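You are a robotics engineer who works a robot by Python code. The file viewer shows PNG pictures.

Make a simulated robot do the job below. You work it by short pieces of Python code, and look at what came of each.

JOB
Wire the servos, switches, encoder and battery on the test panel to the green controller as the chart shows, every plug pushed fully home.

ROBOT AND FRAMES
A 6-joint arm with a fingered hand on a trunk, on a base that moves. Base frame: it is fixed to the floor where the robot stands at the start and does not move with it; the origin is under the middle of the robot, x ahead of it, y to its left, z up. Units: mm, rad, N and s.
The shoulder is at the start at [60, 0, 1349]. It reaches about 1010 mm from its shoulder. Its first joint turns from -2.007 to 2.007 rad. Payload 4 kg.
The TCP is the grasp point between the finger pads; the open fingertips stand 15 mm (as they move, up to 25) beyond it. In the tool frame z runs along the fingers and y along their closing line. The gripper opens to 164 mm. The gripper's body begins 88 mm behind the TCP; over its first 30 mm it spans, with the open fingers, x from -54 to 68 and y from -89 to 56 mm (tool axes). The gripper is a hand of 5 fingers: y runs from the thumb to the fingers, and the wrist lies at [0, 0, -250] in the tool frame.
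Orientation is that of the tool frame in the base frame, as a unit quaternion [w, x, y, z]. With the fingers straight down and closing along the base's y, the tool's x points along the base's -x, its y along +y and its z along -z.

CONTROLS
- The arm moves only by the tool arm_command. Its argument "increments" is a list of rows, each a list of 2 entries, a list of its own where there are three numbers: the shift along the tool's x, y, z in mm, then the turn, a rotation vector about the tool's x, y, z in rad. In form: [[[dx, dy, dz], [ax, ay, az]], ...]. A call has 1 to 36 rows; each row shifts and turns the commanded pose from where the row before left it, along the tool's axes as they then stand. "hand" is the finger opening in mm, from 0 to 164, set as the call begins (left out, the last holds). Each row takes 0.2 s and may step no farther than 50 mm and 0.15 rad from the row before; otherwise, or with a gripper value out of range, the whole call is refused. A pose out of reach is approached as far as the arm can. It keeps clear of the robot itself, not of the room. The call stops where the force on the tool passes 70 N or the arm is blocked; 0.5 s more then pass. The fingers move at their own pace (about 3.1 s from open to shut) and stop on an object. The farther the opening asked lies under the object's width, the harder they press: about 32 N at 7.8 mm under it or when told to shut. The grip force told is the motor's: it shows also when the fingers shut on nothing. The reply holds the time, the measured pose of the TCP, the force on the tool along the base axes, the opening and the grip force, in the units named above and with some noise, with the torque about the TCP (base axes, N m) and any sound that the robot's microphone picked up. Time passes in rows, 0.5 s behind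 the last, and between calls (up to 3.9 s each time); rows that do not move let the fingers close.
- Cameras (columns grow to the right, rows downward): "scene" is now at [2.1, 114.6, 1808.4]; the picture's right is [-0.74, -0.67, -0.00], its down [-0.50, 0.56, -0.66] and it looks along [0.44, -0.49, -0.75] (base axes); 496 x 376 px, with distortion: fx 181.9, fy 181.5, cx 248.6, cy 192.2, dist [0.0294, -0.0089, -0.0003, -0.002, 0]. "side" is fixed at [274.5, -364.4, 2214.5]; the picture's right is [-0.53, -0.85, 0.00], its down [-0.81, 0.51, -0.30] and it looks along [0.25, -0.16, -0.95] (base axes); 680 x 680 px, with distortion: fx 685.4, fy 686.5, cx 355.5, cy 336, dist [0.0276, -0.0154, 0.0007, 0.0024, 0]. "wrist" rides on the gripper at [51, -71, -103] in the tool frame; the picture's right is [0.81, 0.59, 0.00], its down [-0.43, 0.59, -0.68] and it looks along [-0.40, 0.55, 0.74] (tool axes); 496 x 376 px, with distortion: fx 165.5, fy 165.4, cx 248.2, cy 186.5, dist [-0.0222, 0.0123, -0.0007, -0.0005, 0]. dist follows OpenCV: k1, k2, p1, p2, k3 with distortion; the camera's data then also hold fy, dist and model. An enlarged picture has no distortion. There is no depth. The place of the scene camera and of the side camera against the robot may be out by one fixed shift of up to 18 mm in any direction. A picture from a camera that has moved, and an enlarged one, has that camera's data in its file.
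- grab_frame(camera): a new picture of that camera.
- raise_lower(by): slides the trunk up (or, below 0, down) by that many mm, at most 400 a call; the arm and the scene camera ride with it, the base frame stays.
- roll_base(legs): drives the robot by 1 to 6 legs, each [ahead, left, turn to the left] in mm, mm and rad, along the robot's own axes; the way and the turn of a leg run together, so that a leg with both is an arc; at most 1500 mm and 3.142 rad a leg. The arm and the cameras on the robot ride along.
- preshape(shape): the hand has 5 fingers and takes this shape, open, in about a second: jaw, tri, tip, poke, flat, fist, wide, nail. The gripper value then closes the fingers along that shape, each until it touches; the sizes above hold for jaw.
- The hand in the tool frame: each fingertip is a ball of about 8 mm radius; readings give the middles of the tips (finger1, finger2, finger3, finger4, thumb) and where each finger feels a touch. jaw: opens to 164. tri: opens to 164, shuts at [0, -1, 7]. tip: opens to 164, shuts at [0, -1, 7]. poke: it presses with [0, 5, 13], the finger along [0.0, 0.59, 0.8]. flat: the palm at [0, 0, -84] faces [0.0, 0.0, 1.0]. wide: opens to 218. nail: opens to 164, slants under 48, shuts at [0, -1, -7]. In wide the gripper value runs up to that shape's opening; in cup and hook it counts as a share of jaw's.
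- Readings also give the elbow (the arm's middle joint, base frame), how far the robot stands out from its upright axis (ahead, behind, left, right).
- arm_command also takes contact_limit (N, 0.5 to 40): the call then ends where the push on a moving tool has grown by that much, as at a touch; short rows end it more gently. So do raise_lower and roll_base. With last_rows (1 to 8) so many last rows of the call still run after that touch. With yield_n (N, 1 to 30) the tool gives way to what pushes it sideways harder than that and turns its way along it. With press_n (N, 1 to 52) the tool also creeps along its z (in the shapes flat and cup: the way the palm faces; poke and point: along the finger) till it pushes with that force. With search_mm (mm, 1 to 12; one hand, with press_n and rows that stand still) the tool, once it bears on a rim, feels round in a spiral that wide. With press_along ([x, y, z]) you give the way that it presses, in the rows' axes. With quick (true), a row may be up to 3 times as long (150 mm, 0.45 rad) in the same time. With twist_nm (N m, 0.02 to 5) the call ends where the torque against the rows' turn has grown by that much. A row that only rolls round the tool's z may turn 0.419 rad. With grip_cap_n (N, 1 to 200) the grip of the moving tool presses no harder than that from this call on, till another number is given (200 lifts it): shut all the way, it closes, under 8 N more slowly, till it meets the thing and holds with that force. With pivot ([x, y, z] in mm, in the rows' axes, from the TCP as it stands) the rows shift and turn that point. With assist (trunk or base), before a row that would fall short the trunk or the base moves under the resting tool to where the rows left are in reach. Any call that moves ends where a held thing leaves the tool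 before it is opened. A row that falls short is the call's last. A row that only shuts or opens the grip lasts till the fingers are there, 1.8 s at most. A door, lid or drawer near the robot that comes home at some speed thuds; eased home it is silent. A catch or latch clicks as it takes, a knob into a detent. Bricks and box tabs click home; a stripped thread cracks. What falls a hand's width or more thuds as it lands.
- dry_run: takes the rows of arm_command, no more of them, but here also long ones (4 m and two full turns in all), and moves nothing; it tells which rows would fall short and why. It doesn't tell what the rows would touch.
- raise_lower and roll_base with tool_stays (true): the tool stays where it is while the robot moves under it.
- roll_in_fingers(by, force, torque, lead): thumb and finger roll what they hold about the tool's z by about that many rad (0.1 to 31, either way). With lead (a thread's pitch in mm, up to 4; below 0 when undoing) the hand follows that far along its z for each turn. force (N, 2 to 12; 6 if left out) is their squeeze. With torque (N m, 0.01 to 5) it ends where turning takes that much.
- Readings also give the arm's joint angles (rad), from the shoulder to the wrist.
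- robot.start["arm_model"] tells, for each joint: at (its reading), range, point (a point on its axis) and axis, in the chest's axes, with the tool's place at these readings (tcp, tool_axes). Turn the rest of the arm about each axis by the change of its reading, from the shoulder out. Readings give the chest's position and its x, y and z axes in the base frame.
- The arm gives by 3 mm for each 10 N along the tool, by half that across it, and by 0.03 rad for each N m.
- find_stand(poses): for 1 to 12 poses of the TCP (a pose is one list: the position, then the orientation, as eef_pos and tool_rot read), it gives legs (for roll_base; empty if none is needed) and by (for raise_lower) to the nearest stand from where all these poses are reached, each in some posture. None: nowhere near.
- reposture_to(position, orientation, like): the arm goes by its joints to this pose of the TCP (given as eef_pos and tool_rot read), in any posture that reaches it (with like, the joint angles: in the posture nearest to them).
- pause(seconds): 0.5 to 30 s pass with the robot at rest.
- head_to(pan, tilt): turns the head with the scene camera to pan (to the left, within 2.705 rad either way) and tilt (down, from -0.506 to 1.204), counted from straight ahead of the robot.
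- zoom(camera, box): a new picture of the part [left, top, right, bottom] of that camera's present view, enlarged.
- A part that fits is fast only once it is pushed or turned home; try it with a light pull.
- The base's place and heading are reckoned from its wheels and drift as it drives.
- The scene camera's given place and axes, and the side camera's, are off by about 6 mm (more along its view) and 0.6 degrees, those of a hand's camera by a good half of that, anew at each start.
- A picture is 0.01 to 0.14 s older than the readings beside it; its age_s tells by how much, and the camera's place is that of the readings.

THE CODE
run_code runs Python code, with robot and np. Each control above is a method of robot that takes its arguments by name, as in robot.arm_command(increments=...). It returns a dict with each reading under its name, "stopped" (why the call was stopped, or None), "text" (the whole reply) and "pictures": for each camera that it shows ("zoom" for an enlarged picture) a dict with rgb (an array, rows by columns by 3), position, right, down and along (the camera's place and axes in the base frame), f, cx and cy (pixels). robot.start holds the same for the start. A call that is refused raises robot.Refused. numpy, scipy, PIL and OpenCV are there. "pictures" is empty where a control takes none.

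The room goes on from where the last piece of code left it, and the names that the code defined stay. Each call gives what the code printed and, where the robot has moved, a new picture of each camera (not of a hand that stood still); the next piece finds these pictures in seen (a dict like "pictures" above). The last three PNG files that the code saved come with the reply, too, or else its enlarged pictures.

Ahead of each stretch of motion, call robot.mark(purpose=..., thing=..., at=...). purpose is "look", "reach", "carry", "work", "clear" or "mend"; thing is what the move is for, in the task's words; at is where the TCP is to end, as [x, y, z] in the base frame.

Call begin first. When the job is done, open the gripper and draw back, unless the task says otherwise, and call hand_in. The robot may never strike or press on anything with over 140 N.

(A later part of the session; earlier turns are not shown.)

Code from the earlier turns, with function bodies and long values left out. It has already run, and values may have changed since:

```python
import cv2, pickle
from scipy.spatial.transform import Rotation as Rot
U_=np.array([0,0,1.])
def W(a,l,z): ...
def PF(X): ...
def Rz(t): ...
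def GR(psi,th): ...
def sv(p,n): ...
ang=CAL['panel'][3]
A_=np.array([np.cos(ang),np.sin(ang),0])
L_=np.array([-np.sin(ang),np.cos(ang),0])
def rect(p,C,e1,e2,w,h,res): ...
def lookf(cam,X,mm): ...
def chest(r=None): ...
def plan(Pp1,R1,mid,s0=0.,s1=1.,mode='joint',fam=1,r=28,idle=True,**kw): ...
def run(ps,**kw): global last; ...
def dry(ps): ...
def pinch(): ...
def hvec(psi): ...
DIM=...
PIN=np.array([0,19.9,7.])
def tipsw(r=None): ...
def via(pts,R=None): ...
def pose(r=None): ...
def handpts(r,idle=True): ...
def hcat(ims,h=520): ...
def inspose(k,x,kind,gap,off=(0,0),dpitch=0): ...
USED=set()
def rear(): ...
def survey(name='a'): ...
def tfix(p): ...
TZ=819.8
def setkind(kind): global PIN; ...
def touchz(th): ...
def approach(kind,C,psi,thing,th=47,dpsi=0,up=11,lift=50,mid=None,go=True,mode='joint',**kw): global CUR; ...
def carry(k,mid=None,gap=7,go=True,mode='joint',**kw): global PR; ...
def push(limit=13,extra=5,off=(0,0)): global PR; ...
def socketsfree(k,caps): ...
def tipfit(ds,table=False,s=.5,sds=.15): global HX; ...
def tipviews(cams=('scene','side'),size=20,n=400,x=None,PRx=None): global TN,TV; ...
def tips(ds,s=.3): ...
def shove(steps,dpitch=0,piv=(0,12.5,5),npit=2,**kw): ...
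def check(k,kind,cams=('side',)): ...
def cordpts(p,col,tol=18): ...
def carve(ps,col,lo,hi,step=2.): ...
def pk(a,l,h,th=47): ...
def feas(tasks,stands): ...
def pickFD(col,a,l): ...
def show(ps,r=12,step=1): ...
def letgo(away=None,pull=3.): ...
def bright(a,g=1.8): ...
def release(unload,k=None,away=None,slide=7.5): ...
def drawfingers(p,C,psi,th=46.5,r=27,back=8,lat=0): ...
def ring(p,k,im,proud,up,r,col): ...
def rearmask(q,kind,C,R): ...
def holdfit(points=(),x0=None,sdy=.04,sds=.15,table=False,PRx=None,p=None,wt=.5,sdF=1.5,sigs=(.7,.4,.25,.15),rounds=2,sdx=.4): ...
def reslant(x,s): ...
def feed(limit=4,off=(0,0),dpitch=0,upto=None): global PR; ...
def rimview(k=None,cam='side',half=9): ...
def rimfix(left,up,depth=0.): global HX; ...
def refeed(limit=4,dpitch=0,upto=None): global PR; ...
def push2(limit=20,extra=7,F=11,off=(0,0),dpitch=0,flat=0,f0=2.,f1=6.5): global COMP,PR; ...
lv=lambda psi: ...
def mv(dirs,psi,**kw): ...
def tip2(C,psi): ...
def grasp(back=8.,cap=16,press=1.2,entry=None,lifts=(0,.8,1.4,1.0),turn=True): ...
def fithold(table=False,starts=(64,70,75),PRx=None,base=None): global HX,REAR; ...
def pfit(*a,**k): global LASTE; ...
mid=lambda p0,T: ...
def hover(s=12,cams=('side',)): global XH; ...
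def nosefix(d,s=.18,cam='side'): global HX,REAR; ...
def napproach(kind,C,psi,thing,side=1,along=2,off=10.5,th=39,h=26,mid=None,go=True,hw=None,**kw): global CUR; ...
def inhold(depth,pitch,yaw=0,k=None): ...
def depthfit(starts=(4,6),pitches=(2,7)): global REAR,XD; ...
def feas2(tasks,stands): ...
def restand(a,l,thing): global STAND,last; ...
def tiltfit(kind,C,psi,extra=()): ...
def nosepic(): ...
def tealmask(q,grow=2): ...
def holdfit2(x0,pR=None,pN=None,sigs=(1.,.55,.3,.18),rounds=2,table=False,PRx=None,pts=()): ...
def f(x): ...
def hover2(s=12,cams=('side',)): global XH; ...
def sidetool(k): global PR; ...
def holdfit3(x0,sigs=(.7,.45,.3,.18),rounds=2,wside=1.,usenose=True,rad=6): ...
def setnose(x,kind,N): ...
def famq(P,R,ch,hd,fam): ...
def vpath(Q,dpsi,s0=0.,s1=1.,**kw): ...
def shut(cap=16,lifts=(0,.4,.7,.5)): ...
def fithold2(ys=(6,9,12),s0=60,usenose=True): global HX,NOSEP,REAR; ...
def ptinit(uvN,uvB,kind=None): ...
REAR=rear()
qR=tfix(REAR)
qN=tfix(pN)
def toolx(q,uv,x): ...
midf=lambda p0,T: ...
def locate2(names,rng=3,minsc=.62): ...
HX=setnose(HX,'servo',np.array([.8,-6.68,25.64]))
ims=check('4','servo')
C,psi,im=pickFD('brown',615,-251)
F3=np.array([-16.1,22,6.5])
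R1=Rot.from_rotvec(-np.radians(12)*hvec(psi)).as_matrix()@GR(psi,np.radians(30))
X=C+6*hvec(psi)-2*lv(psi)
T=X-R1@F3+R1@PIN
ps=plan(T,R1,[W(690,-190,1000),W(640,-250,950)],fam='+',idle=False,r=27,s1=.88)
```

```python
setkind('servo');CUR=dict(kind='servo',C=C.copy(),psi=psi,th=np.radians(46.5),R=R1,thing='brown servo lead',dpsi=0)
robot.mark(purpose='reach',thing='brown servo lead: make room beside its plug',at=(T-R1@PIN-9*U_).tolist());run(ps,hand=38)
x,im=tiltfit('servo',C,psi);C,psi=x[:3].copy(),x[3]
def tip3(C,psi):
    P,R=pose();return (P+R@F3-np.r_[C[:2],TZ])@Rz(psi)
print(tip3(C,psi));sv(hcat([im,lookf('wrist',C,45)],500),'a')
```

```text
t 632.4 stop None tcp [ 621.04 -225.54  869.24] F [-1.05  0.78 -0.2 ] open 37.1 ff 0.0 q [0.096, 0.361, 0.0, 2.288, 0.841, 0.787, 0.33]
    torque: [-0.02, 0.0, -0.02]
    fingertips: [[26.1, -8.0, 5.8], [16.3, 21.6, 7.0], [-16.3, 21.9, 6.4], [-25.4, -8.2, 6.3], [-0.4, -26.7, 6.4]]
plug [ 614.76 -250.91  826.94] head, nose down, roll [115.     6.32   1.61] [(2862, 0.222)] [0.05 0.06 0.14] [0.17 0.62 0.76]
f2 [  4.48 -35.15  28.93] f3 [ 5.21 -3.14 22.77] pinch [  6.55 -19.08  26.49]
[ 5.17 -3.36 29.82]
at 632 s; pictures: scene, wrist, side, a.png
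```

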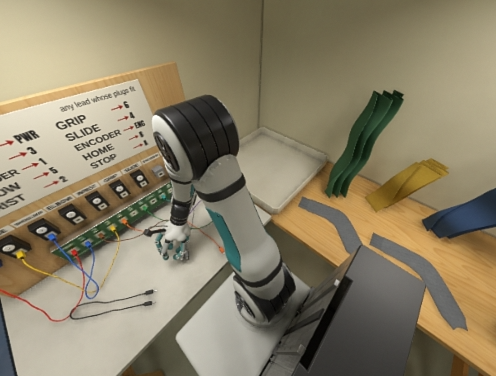

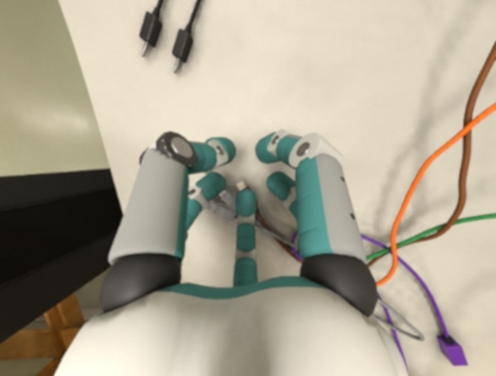

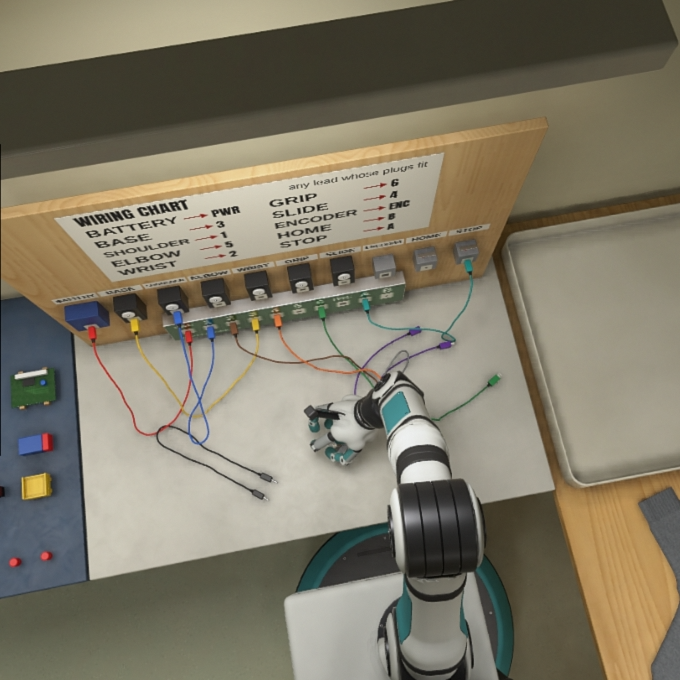

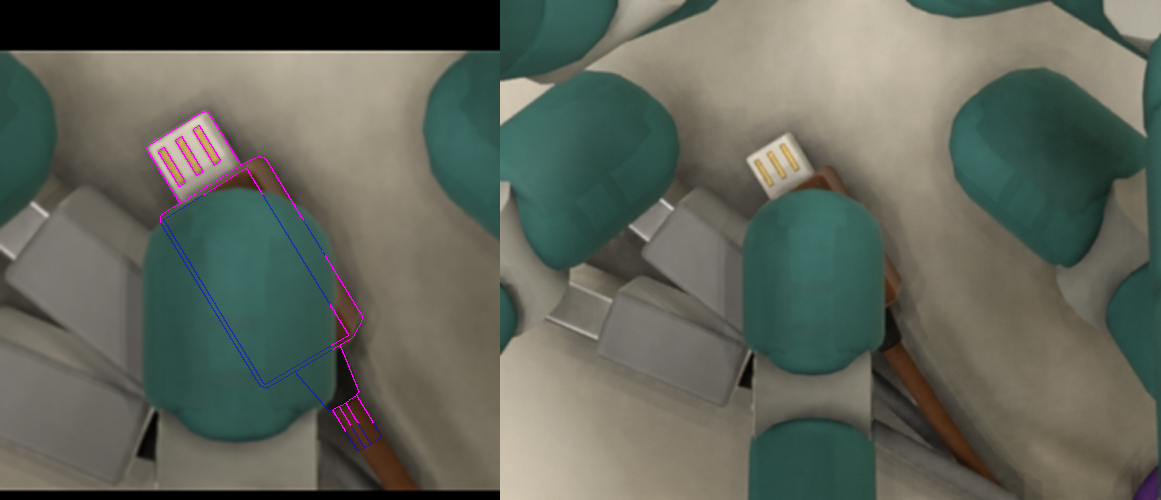

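```python
robot.mark(purpose='work',thing='grey lead: brush its plugs away from the brown plug',at=(pose()[0]+54*lv(psi)-12*U_).tolist())
mv([(1,1,-5),(.8,1,-3),(0,2,-1.2),(0,4,0),(0,5,-.8),(-.5,6,-1.6),(-1.5,8,-.8),(-2.5,9,0),(-3,9,0),(-3,7,0),(-1.5,4,0)],psi,contact_limit=7);print(tip3(C,psi))
sv(hcat([lookf('wrist',C+25*lv(psi),60),bright(lookf('scene',C+25*lv(psi),60)['rgb'],1.2)],650),'a')
```

```text
t 635.2 stop stopped in row 9: the force on the tool changed by as much as was asked; the commanded pose now lies on the row's line, as far along as the tool got tcp [ 589.77 -243.59  859.71] F [0.55 0.53 9.8 ] open 37.1 ff 0.1 q [0.152, 0.339, 0.0, 2.372, 0.85, 0.761, 0.244]
    torque: [-0.16, 0.09, 0.02]
    fingertips: [[26.1, -8.0, 5.8], [16.3, 21.6, 7.0], [-16.1, 19.3, 4.0], [-25.4, -8.2, 6.3], [-0.4, -26.7, 6.4]]
    touch: [-, -, [-16.0, 25.6, 11.1], -, -]
    stopped in row 9: the force on the tool changed by as much as was asked; the commanded pose now lies on the row's line, as far along as the tool got
[ 1.92 32.63 20.39]
at 635 s; pictures: scene, wrist, side, a.png
```

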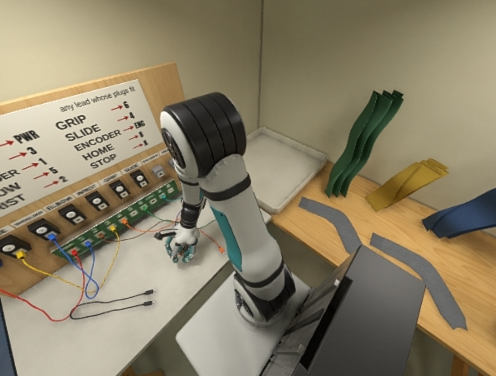

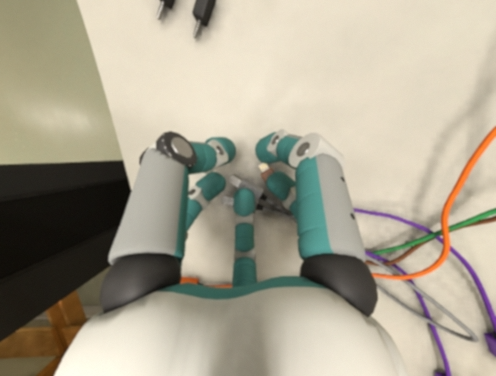

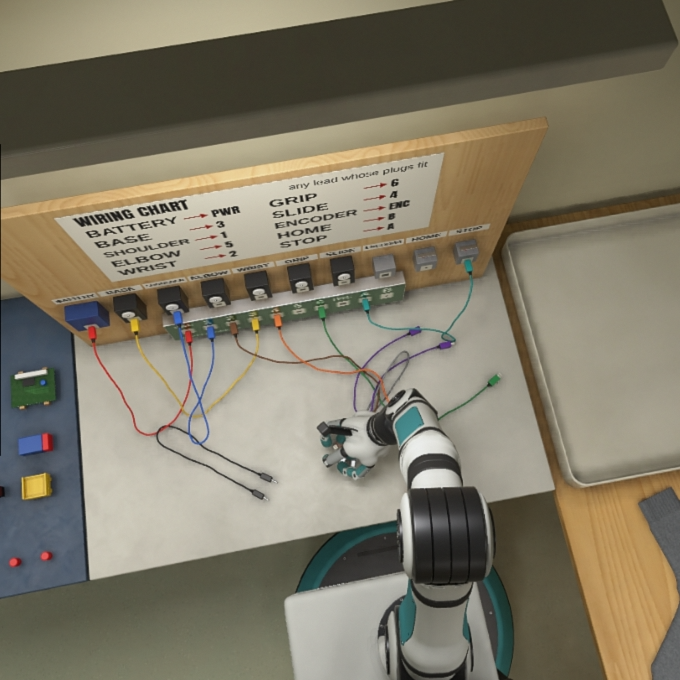

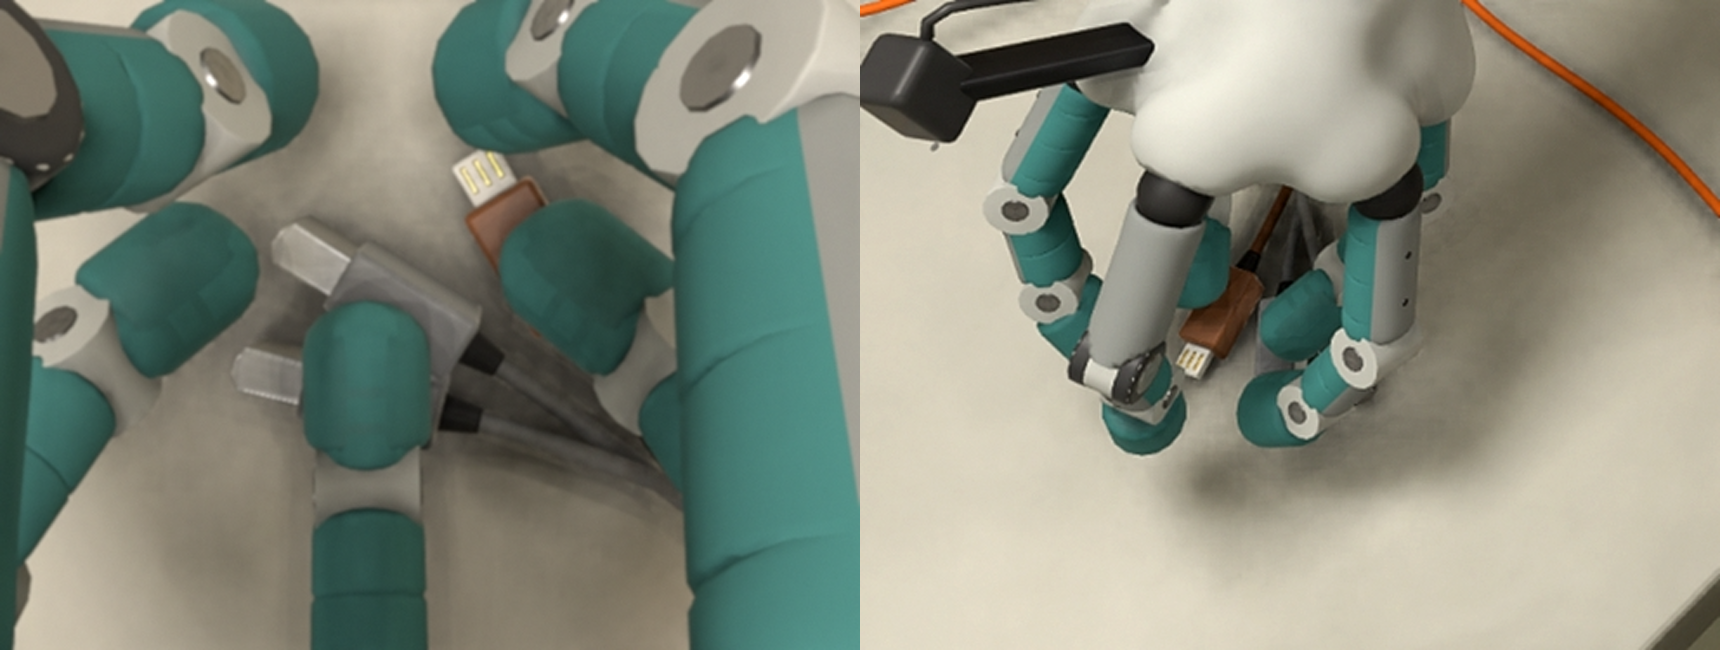

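```python
Rv=GR(psi,0.)
def tipv(i,r):
    an=np.radians((-18,54,126,198,270)[i]);return np.array([r*np.cos(an),r*np.sin(an),7])
X=C+11*hvec(psi)+15*lv(psi);X[2]=TZ+28
T=X-Rv@tipv(0,40)+Rv@PIN;p0=pinch()
ps=plan(T,Rv,[p0+28*U_,T+12*U_],fam='+',idle=False,r=40,s0=.15,s1=1.);
if dry(ps):
    robot.mark(purpose='mend',thing='grey lead: push its plugs away from the brown plug',at=(T-Rv@PIN).tolist());run(ps,hand=64)
print([((t-np.r_[C[:2],TZ])@Rz(psi)).round(1) for t in tipsw()])
pW=lookf('wrist',C+25*lv(psi),55)
im,xs,ys=rect(pW,np.r_[C[:2],TZ+13]+25*lv(psi),-lv(psi),-hvec(psi),110,110,.15);im=bright(im,1.2)
for t in tipsw():
    d=(t-C-25*lv(psi))@Rz(psi);cv2.circle(im,(int((-d[1]-xs[0])/.15),int((-d[0]-ys[0])/.15)),int(8/.15),(255,0,255),1)
sv(hcat([im,pW],733),'a')
```

```text
plan: 8 rows, margin 0.09 (end 0.09), max dq 0.02, table 5.4 (mid 12.6), panel 196.0, pitch -50..-20, q end [-0.15  0.18  0.    2.47  0.    0.48  1.28]
every row is in reach
t 637.3 stop None tcp [ 567.12 -272.79  851.46] F [-0.67  0.06  0.2 ] open 63.3 ff 0.1 q [-0.147, 0.187, 0.0, 2.475, 0.007, 0.475, 1.276]
    torque: [0.01, 0.01, -0.04]
    fingertips: [[37.9, -12.2, 5.9], [23.7, 32.0, 6.9], [-23.7, 32.7, 5.8], [-37.4, -13.1, 6.7], [0.0, -39.7, 7.2]]
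[array([12.5, 14.5, 26. ]), array([-31.7,  28.7,  24.9]), array([-32.4,  76.1,  25.7]), array([13.4, 89.8, 24.7]), array([40. , 52.4, 24.5])]
at 638 s; pictures: scene, wrist, side, a.png
```

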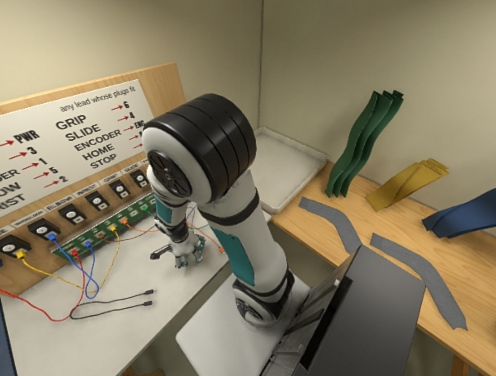

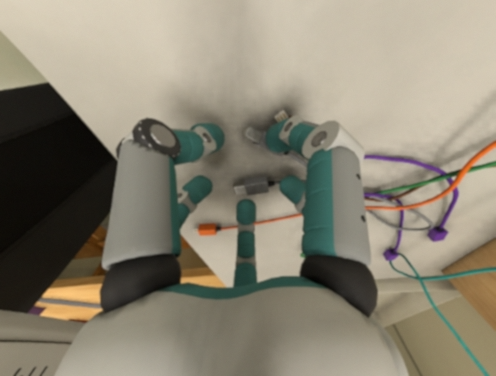

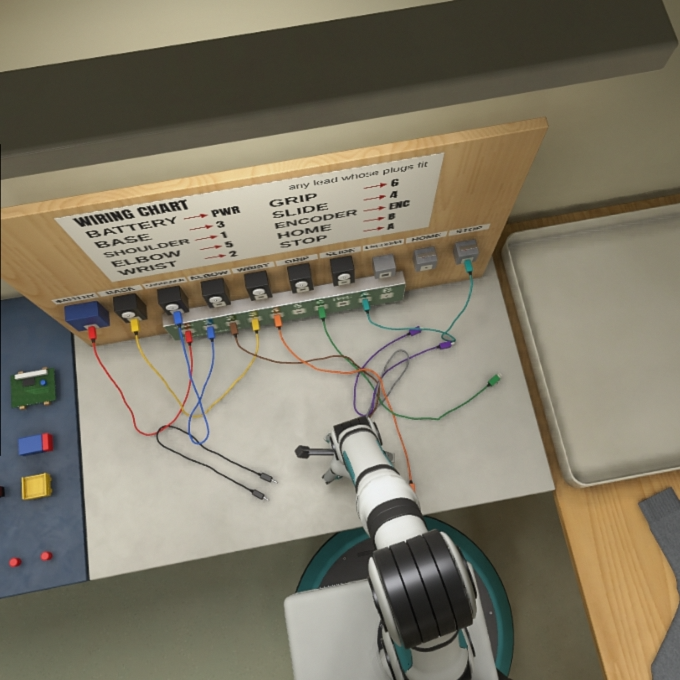

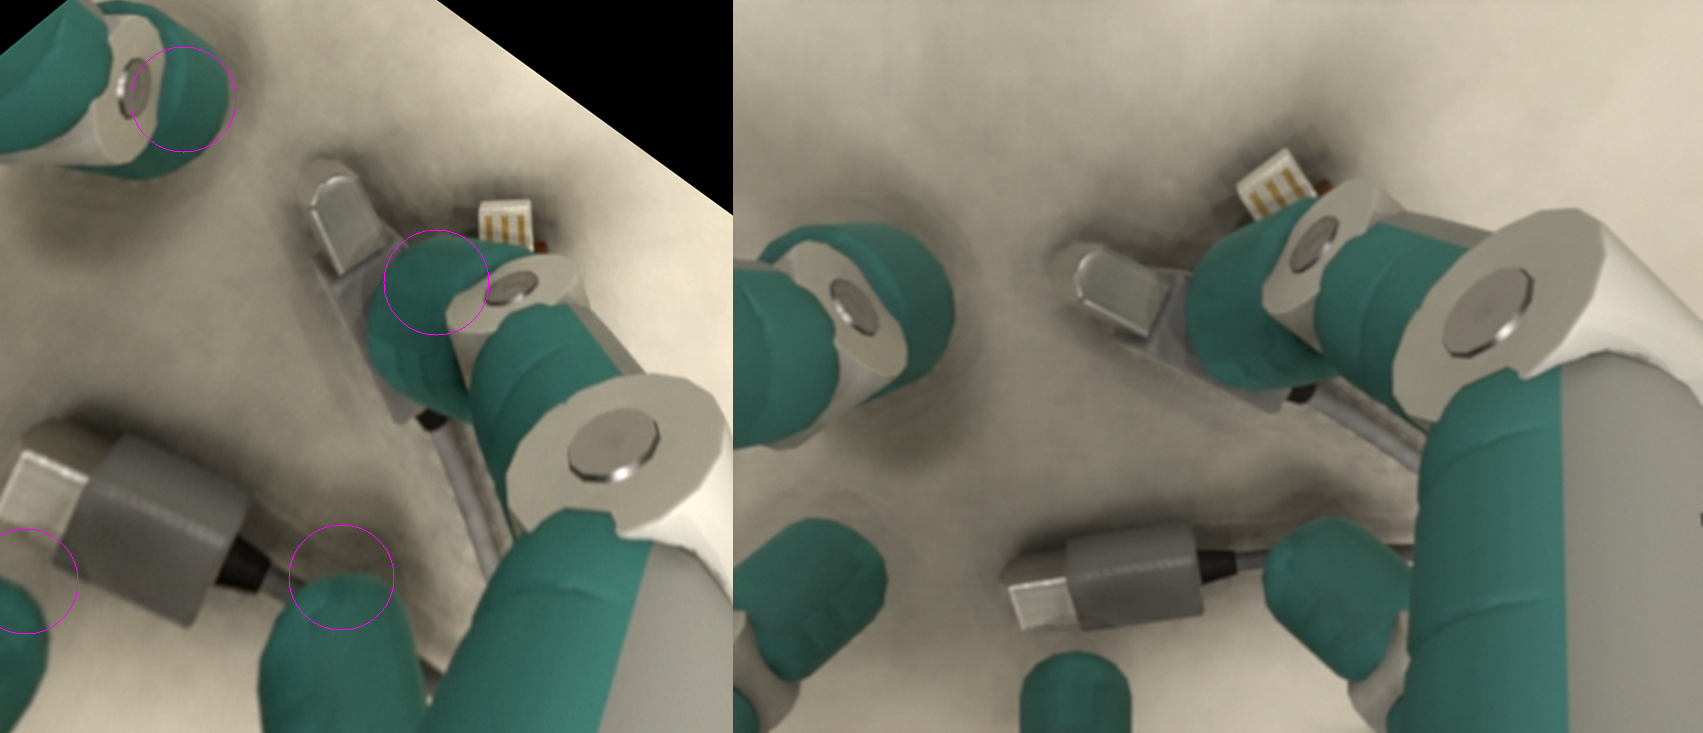

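```python
def fpath(pts,F,R1,n=2):
    "fingertip F (tool frame) through points given in the plug frame (ahead, left, height over the table)"
    R0=pose()[1];w=Rot.from_matrix(R1@R0.T).as_rotvec();out=[]
    for i,p in enumerate(pts):
        R=Rot.from_rotvec(w*min(1,(i+1)/n)).as_matrix()@R0;out.append((np.r_[C[:2],TZ]+Rz(psi)@np.array(p,float)-R@F,R))
    return out
e=.31*hvec(psi)-.95*lv(psi);Rt=Rot.from_rotvec(np.radians(8)*np.cross(U_,e)).as_matrix()@Rv;F1=np.array([37.9,-12.2,6.6])
run(fpath([(17,13.5,26),(19.5,12.5,22),(20,12.5,17),(20,12.5,14),(20,12.7,12)],F1,Rt),contact_limit=3)
t=(tipsw()[0]-np.r_[C[:2],TZ])@Rz(psi);print(t)
if t[2]<16:
    run(fpath([(18,17,12),(13,22,12),(6.5,27,12),(1,31.5,12),(-1,34,12)],F1,Rt),contact_limit=6);print((tipsw()[0]-np.r_[C[:2],TZ])@Rz(psi))
def planview(cam='wrist',c=(0,25),h=12):
    C0=np.r_[C[:2],TZ+h]+c[0]*hvec(psi)+c[1]*lv(psi);pW=lookf(cam,C0,60);im,xs,ys=rect(pW,C0,-lv(psi),-hvec(psi),130,130,.18);im=bright(im,1.2)
    for t in tipsw():
        d=(t-C0)@Rz(psi);cv2.circle(im,(int((-d[1]-xs[0])/.18),int((-d[0]-ys[0])/.18)),int(8/.18),(255,0,255),1)
    return im
sv(hcat([planview(),planview('scene')],722),'a')
```

```text
t 639.1 stop None tcp [ 565.25 -264.27  844.35] F [-0.88 -0.23  1.1 ] open 63.5 ff 0.1 q [-0.227, 0.272, 0.0, 2.386, -0.119, 0.604, 1.466]
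    torque: [0.01, -0.08, 0.01]
    fingertips: [[36.7, -10.9, 6.8], [23.7, 32.0, 6.9], [-23.7, 32.7, 5.8], [-37.4, -13.1, 6.7], [0.0, -39.7, 7.2]]
    touch: [[42.0, -9.8, 10.8], -, -, -, -]
[19.29 15.   12.67]
t 640.9 stop None tcp [ 557.68 -293.32  843.18] F [-0.06  0.73  0.8 ] open 63.4 ff 0.0 q [-0.154, 0.253, 0.0, 2.423, -0.145, 0.59, 1.414]
    torque: [-0.03, -0.03, 0.03]
    fingertips: [[38.0, -13.1, 6.2], [23.7, 32.0, 6.9], [-23.7, 32.7, 5.8], [-37.4, -13.1, 6.7], [0.0, -39.7, 7.2]]
[-1.62 32.86 11.59]
at 641 s; pictures: scene, wrist, side, a.png
```

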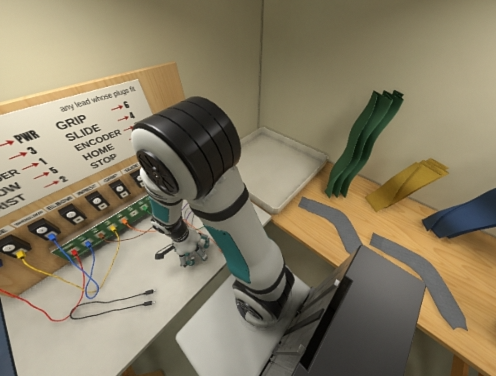

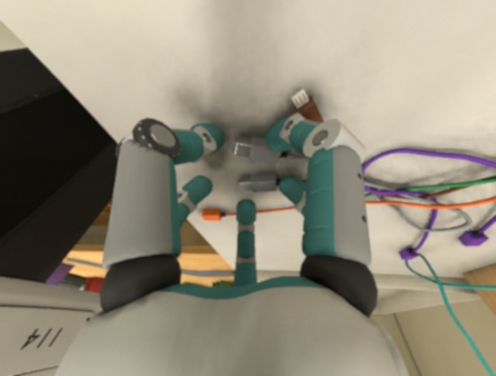

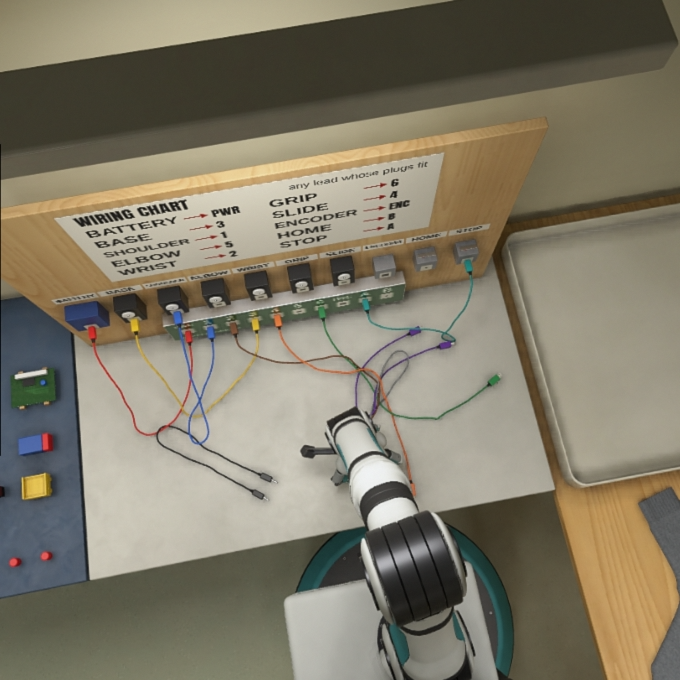

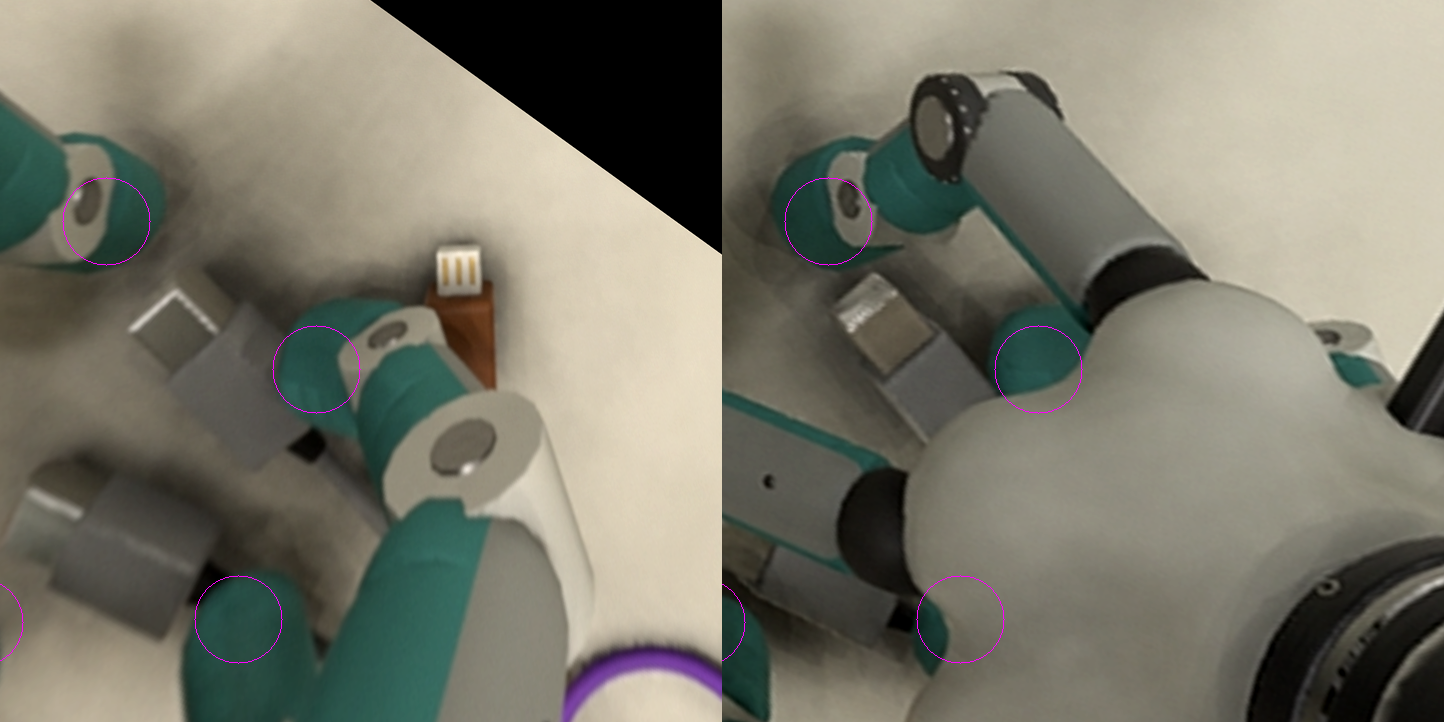

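```python
C=C-5.5*lv(psi)-1*hvec(psi);p0=pinch()
ps=approach('servo',C,psi,'brown servo lead',th=46.5,up=13,fam='+',mid=[p0+55*U_,C-8*hvec(psi)+60*U_],s0=.1,s1=.9)
x,im=tiltfit('servo',CUR['C'],CUR['psi']);C,psi=x[:3].copy(),x[3];CUR.update(C=C,psi=psi);sv(hcat([im,planview(c=(-15,10),h=5)],700),'a')
```

```text
plan: 11 rows, margin 0.14 (end 0.26), max dq 0.02, table 4.5 (mid 19.2), panel 122.7, pitch -52..-3, q end [0.2  0.61 0.   2.04 0.69 1.16 0.43]
every row is in reach
t 643.6 stop None tcp [ 619.63 -248.99  862.9 ] F [0.08 0.35 0.5 ] open 38.3 ff 0.0 q [0.201, 0.606, 0.0, 2.035, 0.688, 1.166, 0.436]
    torque: [0.02, 0.03, 0.02]
    fingertips: [[26.0, -9.3, 5.9], [15.9, 21.8, 6.9], [-16.5, 22.4, 5.4], [-25.9, -8.1, 6.0], [-0.6, -27.9, 6.7]]
plug [ 618.96 -251.    826.94] 122.4 [(5750, 0.19)]
f2 [-10.54 -16.09  15.32] f3 [-7.91 16.24 16.01] pinch [-7.19 -0.49 16.65]
plug [ 620.21 -249.45  829.85] head, nose down, roll [132.29  17.04 -12.66] [(5829, 0.184)] [0.15 0.15 0.24] [0.65 0.93 1.44]
f2 [-13.44 -12.09  12.41] f3 [-5.32 19.31 13.1 ] pinch [-7.47  2.71 13.73]
at 644 s; pictures: scene, wrist, side, a.png
```

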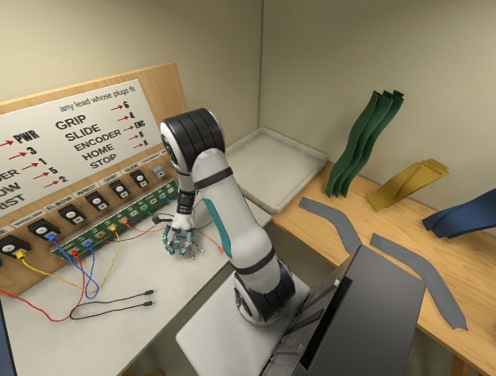

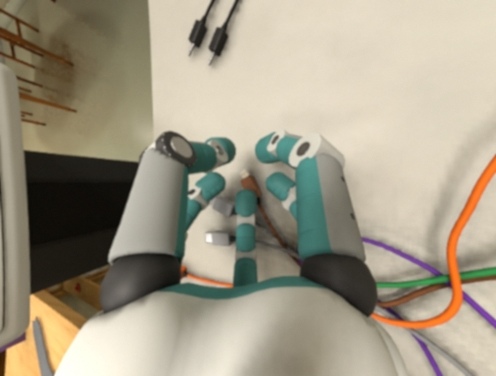

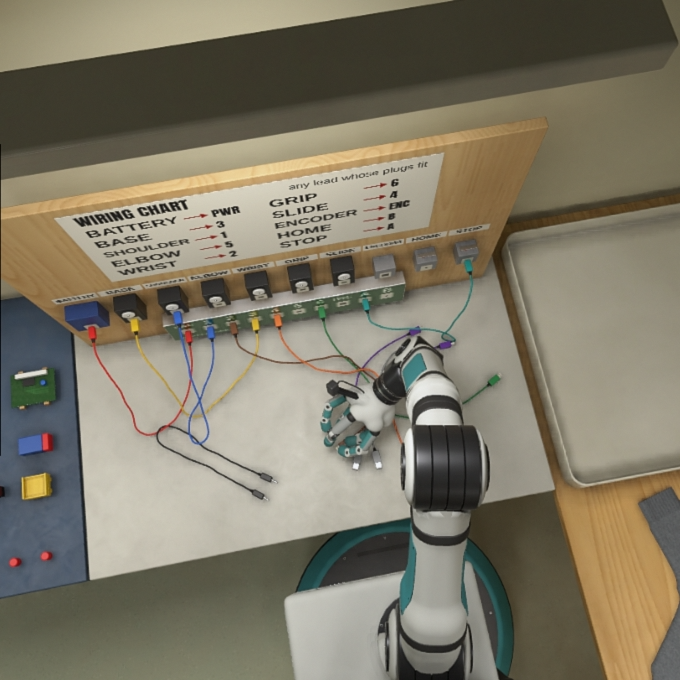

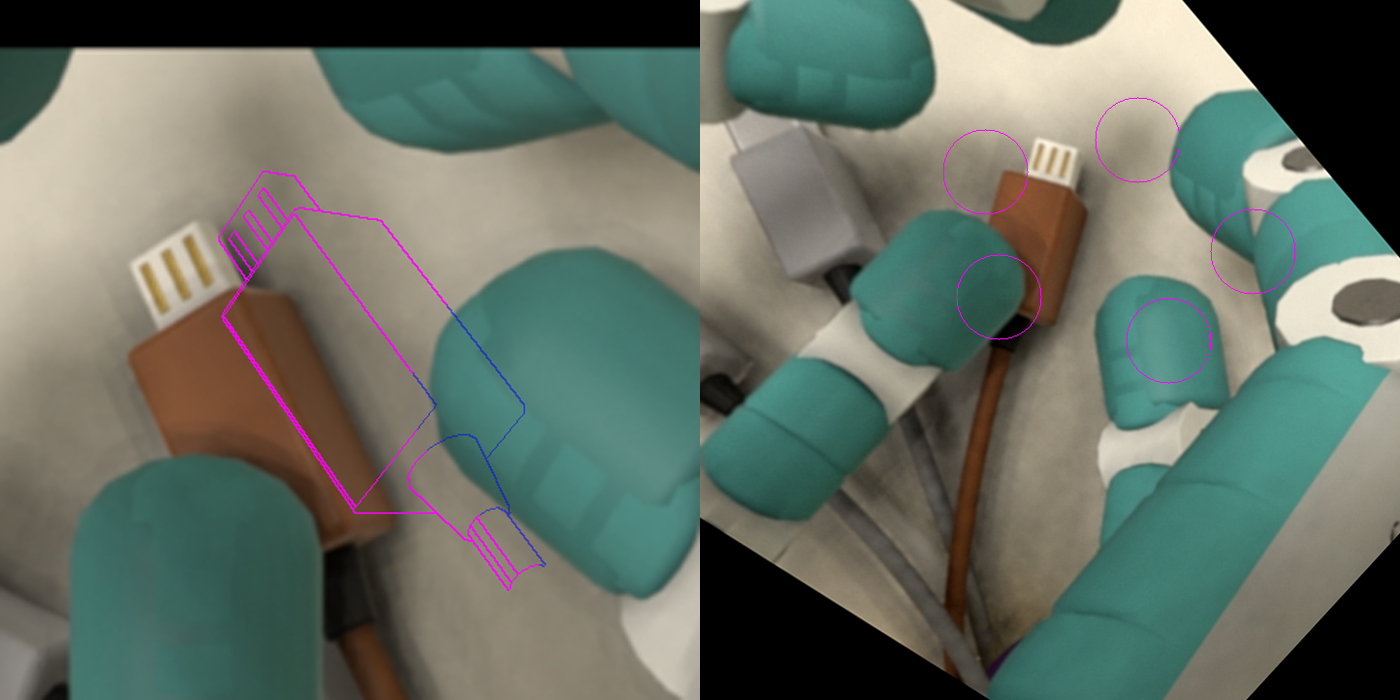

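```python
x,im=tiltfit('servo',W(613,-252.5,826.5),ang+np.radians(117));C,psi=x[:3].copy(),x[3];CUR.update(C=C,psi=psi)
G=C-8*hvec(psi);G[2]=touchz(CUR['th']);Rg=GR(psi,CUR['th']);H=handpts(27,False)
C0=np.r_[C[:2],TZ+4]-20*hvec(psi)+10*lv(psi);pW=lookf('wrist',C0,60);im2,xs,ys=rect(pW,C0,-lv(psi),-hvec(psi),110,110,.16);im2=bright(im2,1.25)
for i in list(range(7,10))+[11,12]+list(range(14,17))+[18,19]:
    d=(G-Rg@PIN+Rg@H[i,:3]-C0)@Rz(psi);cv2.circle(im2,(int((-d[1]-xs[0])/.16),int((-d[0]-ys[0])/.16)),int(H[i,3]/.16),(255,0,255),1)
sv(hcat([im,im2],700),'a')
```

```text
plug [ 610.95 -256.21  829.18] head, nose down, roll [121.2   10.9   15.24] [(5718, 0.337)] [0.07 0.07 0.15] [0.31 0.57 0.93]
f2 [ -9.88 -25.86  13.08] f3 [-7.95  6.51 13.77] pinch [ -6.87 -10.2   14.4 ]
at 644 s; pictures: a.png
```

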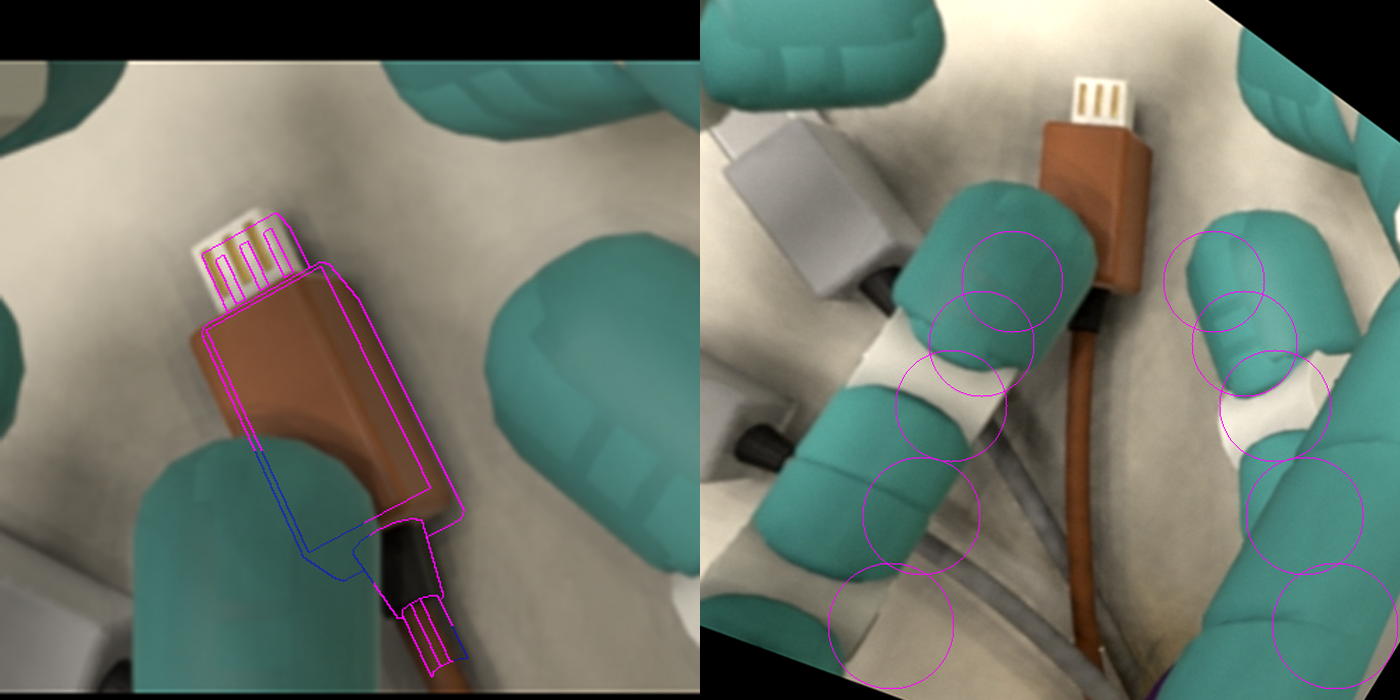

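```python
def tiltbest(kind,starts):
    out=[]
    for C_,p_ in starts:
        x,im=tiltfit(kind,C_,p_);out.append((LASTE+.002*abs(np.degrees(x[5])),x,im))
    out.sort(key=lambda o:o[0]);return out[0][1],out[0][2]
x,im=tiltbest('servo',[(W(a_,l_,827),ang+np.radians(119)) for a_,l_ in ((609,-255),(608,-257),(610,-253.5))]);C,psi=x[:3].copy(),x[3];CUR.update(C=C,psi=psi)
print('best',PF(C),np.degrees([psi-ang,x[4],x[5]]))
def footprint(C,psi,th=46.5,back=8,r=27):
    G=C-back*hvec(psi);G[2]=touchz(np.radians(th));Rg=GR(psi,np.radians(th));H=handpts(r,False)
    C0=np.r_[C[:2],TZ+4]-20*hvec(psi);pW=lookf('wrist',C0,60);im2,xs,ys=rect(pW,C0,-lv(psi),-hvec(psi),110,110,.16);im2=bright(im2,1.25)
    for i in list(range(7,10))+[11,12]+list(range(14,17))+[18,19]:
        d=(G-Rg@PIN+Rg@H[i,:3]-C0)@Rz(psi);cv2.circle(im2,(int((-d[1]-xs[0])/.16),int((-d[0]-ys[0])/.16)),int(H[i,3]/.16),(255,0,255),1)
    return im2
sv(hcat([im,footprint(C,psi)],700),'a')
```

```text
plug [ 608.47 -256.13  826.24] head, nose down, roll [117.32   2.81   0.84] [(5923, 0.306)] [0.06 0.05 0.14] [0.23 0.55 0.73]
f2 [ -9.32 -28.64  16.02] f3 [-9.59  3.79 16.71] pinch [ -7.38 -12.81  17.34]
plug [ 608.41 -256.1   825.96] head, nose down, roll [116.94   1.84   0.22] [(6031, 0.311)] [0.06 0.05 0.14] [0.21 0.5  0.6 ]
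f2 [ -9.18 -28.75  16.3 ] f3 [-9.66  3.68 16.99] pinch [ -7.34 -12.9   17.63]
plug [ 608.3  -256.14  825.94] head, nose down, roll [116.63   1.36   0.85] [(5929, 0.308)] [0.06 0.05 0.14] [0.23 0.52 0.7 ]
f2 [ -9.04 -28.91  16.32] f3 [-9.7   3.52 17.01] pinch [ -7.28 -13.05  17.64]
best [ 608.47 -256.13  826.24] [117.32   2.81   0.84]
at 644 s; pictures: a.png
```

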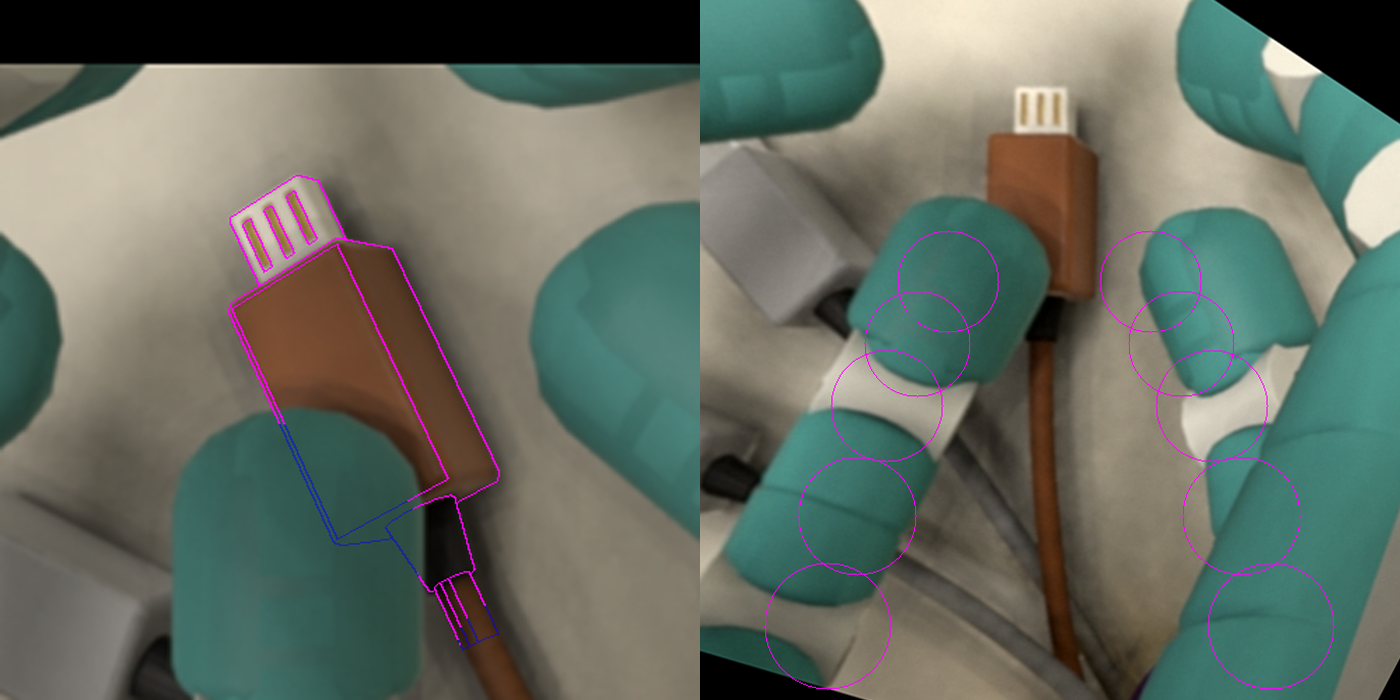

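```python
CUR.update(C=W(608.4,-256.1,826),psi=ang+np.radians(117));C,psi=CUR['C'],CUR['psi']
p0=pinch();G=C-8*hvec(psi);G[2]=touchz(CUR['th'])-.3
run(via([(G+11*U_-1*lv(psi),7),(G+5*U_-.8*lv(psi),5),(G+1.5*U_-.3*lv(psi),4),(G,3)],GR(psi,CUR['th'])));print('pinch',(pinch()-np.r_[C[:2],TZ])@Rz(psi))
shut(16,(0,0,0,0))
sv(hcat([rear(),nosepic()],600),'a')
```

```text
t 645.1 stop None tcp [ 608.77 -254.91  848.94] F [ 0.82 -1.29  4.2 ] open 38.3 ff 0.2 q [0.208, 0.625, 0.0, 2.049, 0.663, 1.141, 0.398]
    torque: [-0.07, 0.04, 0.02]
    fingertips: [[26.0, -9.3, 5.9], [16.0, 21.8, 7.5], [-16.1, 19.3, 6.2], [-25.9, -8.1, 6.0], [-0.6, -27.9, 6.7]]
    touch: [-, [15.5, 29.1, 12.0], -, -, -]
pinch [-7.9  -0.78  9.91]
t 650.9 stop None tcp [ 607.79 -254.29  847.95] F [0.14 0.48 0.3 ] open 14.6 ff 16.0 q [0.208, 0.627, 0.0, 2.049, 0.665, 1.141, 0.396]
    mean force: [0.04, -0.1, 0.21]
    torque: [-0.04, 0.0, 0.0]
    fingertips: [[8.0, -1.6, 1.4], [11.9, 7.9, 4.6], [-12.1, 7.5, 5.3], [-7.6, -2.2, 3.0], [-0.2, -8.4, 3.8]]
    touch: [-, [7.9, 7.1, 4.9], [-8.5, 5.1, 4.2], -, -]
pinch height 8.911883941379529
at 653 s; pictures: scene, wrist, side, a.png
```

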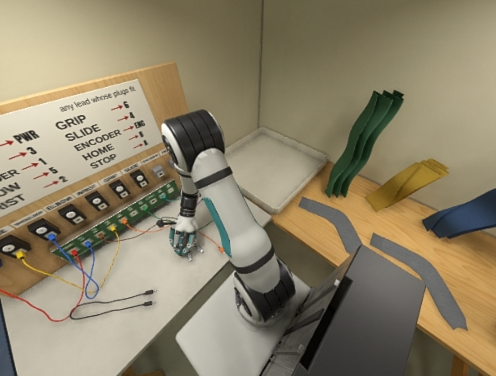

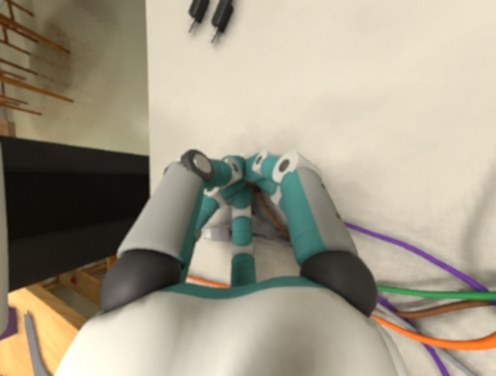

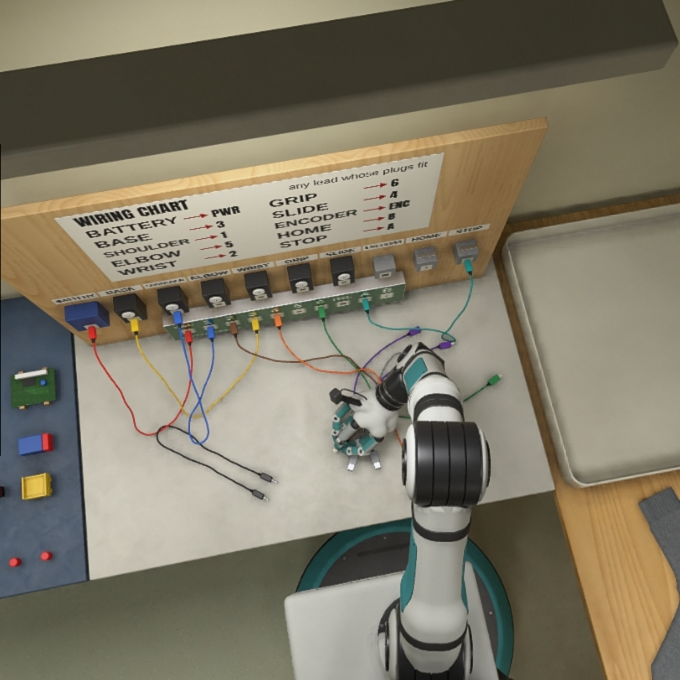

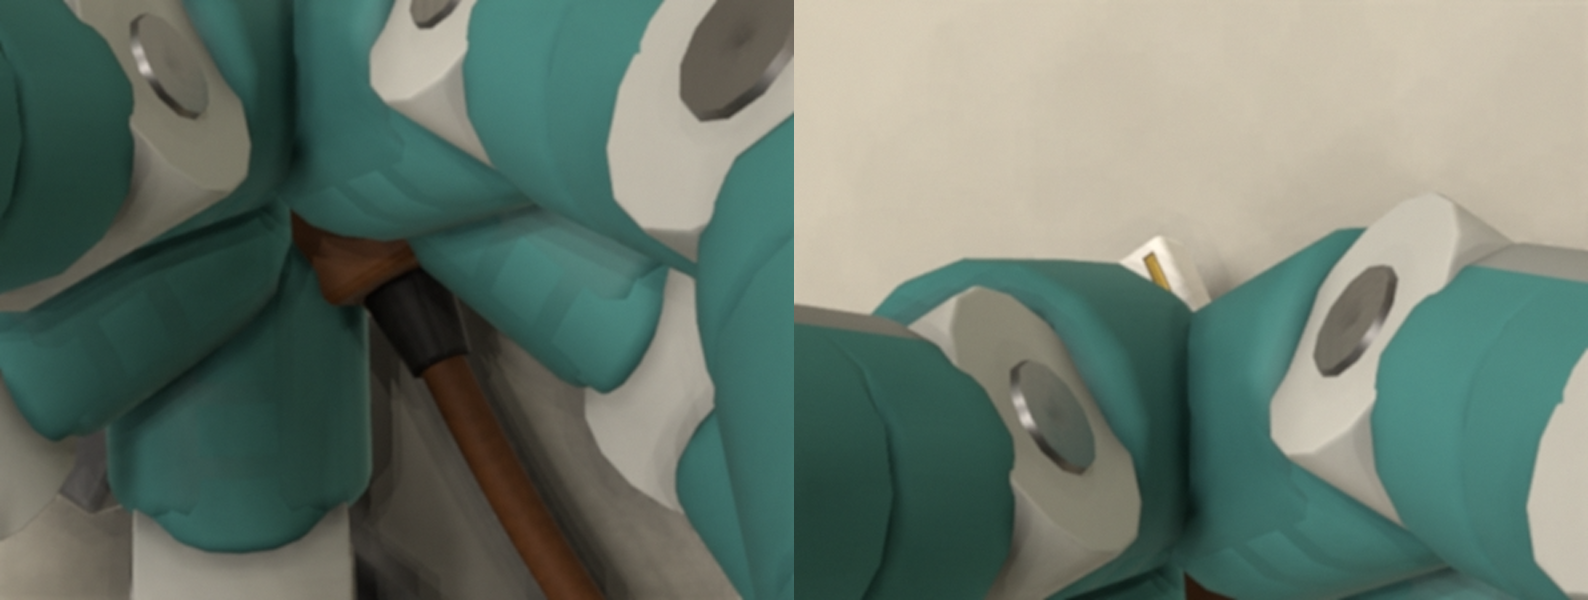

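```python
def fitpts(uvN,uvB):
    global REAR,qR,qN,HX
    REAR=rear();pN=nosepic();qR=tfix(REAR);qN=tfix(pN);uvN=np.array(uvN)/1.6;d=DIM[CUR['kind']]
    x0=ptinit(uvN,np.array(uvB)/1.6)
    x1,ims=holdfit2(x0,REAR,pN,sigs=(.5,.4,.3,.18),pts=[(qN,[12+d[4]-d[7],-d[5]/2,d[6]/2],uvN,.1)]);HX=x1.copy();HX[3]=0;sv(hcat(ims,600),'a')
fitpts([1160-794,237],[446,365])
midf=lambda p0,T:[p0+60*U_-10*A_+90*L_,W(640,-120,1010)]
ps=carry('WRIST',mid=midf,gap=10,s0=.08,s1=.88,fam='-',go=False);show(ps,8,2)
for s_ in (55,62,70): print(s_,famq(*inspose('WRIST',reslant(HX,s_),'servo',-8),*chest(),'-'))
```

```text
init [ 0.14  7.11 14.8 ] [-0.02 45.44  0.42] [ 0.03 -0.13  0.04  0.1  -0.12 -0.01  0.18]
hold [-0.3   7.32 15.61] roll,slant,yaw [-0.76 45.92  0.18] nose [-0.36 -6.59 29.98] priors [-0.69 -1.02 -1.17] [(3350, 0.151), (1082, 0.078)] low 6.46 sd [0.07 0.09 0.14] [1.38 0.41 0.17]
plan: 23 rows, margin 0.06 (end 0.52), max dq 0.03, table 3.3 (mid 23.3), panel 7.7, pitch -17..-4, q end [-0.39  0.24  0.    2.05  1.88 -0.29  1.52]
every row is in reach
[ 611. -256.  833.] [  9. 130.] head 117 pitch 0 roll 0 [0.2  0.62 0.   2.06 0.67 1.14 0.4 ]
[ 611. -227.  857.] [ 34. 150.] head 112 pitch -3 roll 0 [0.13 0.49 0.   2.16 0.75 1.06 0.5 ]
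[ 615. -203.  881.] [ 59. 182.] head 99 pitch -9 roll -2 [0.05 0.31 0.   2.29 0.87 0.88 0.66]
[ 622. -186.  903.] [ 80. 183.] head 86 pitch -12 roll -5 [-0.03  0.17  0.    2.4   1.    0.71  0.81]
[ 633. -172.  923.] [100. 185.] head 71 pitch -13 roll -8 [-0.12  0.05  0.    2.47  1.12  0.53  0.97]
[ 647. -161.  942.] [118. 179.] head 57 pitch -11 roll -10 [-0.22 -0.02  0.    2.51  1.25  0.35  1.13]
[ 665. -152.  959.] [134. 172.] head 44 pitch -8 roll -10 [-0.31 -0.05  0.    2.5   1.38  0.17  1.29]
[ 687. -146.  975.] [150. 160.] head 31 pitch -5 roll -8 [-0.38 -0.05  0.    2.47  1.49  0.    1.44]
[ 715. -143.  988.] [164. 131.] head 18 pitch -3 roll -5 [-0.44 -0.01  0.    2.39  1.6  -0.15  1.58]
[ 753. -142. 1000.] [176.  93.] head 5 pitch -1 roll -1 [-0.47  0.07  0.    2.28  1.7  -0.29  1.7 ]
[ 811. -147. 1007.] [183.  35.] head 0 pitch 0 roll 0 [-0.42  0.19  0.    2.12  1.82 -0.31  1.61]
[ 836. -151. 1007.] [184.  10.] head 0 pitch 0 roll 0 [-0.39  0.24  0.    2.05  1.88 -0.29  1.52]
55 [-0.39  0.27  0.    2.09  1.16 -0.35  2.24]
62 [-0.41  0.29  0.    2.16  0.84 -0.5   2.57]
70 [-0.43  0.33  0.    2.21  0.65 -0.7   2.77]
at 657 s; pictures: scene, wrist, side, a.png
```

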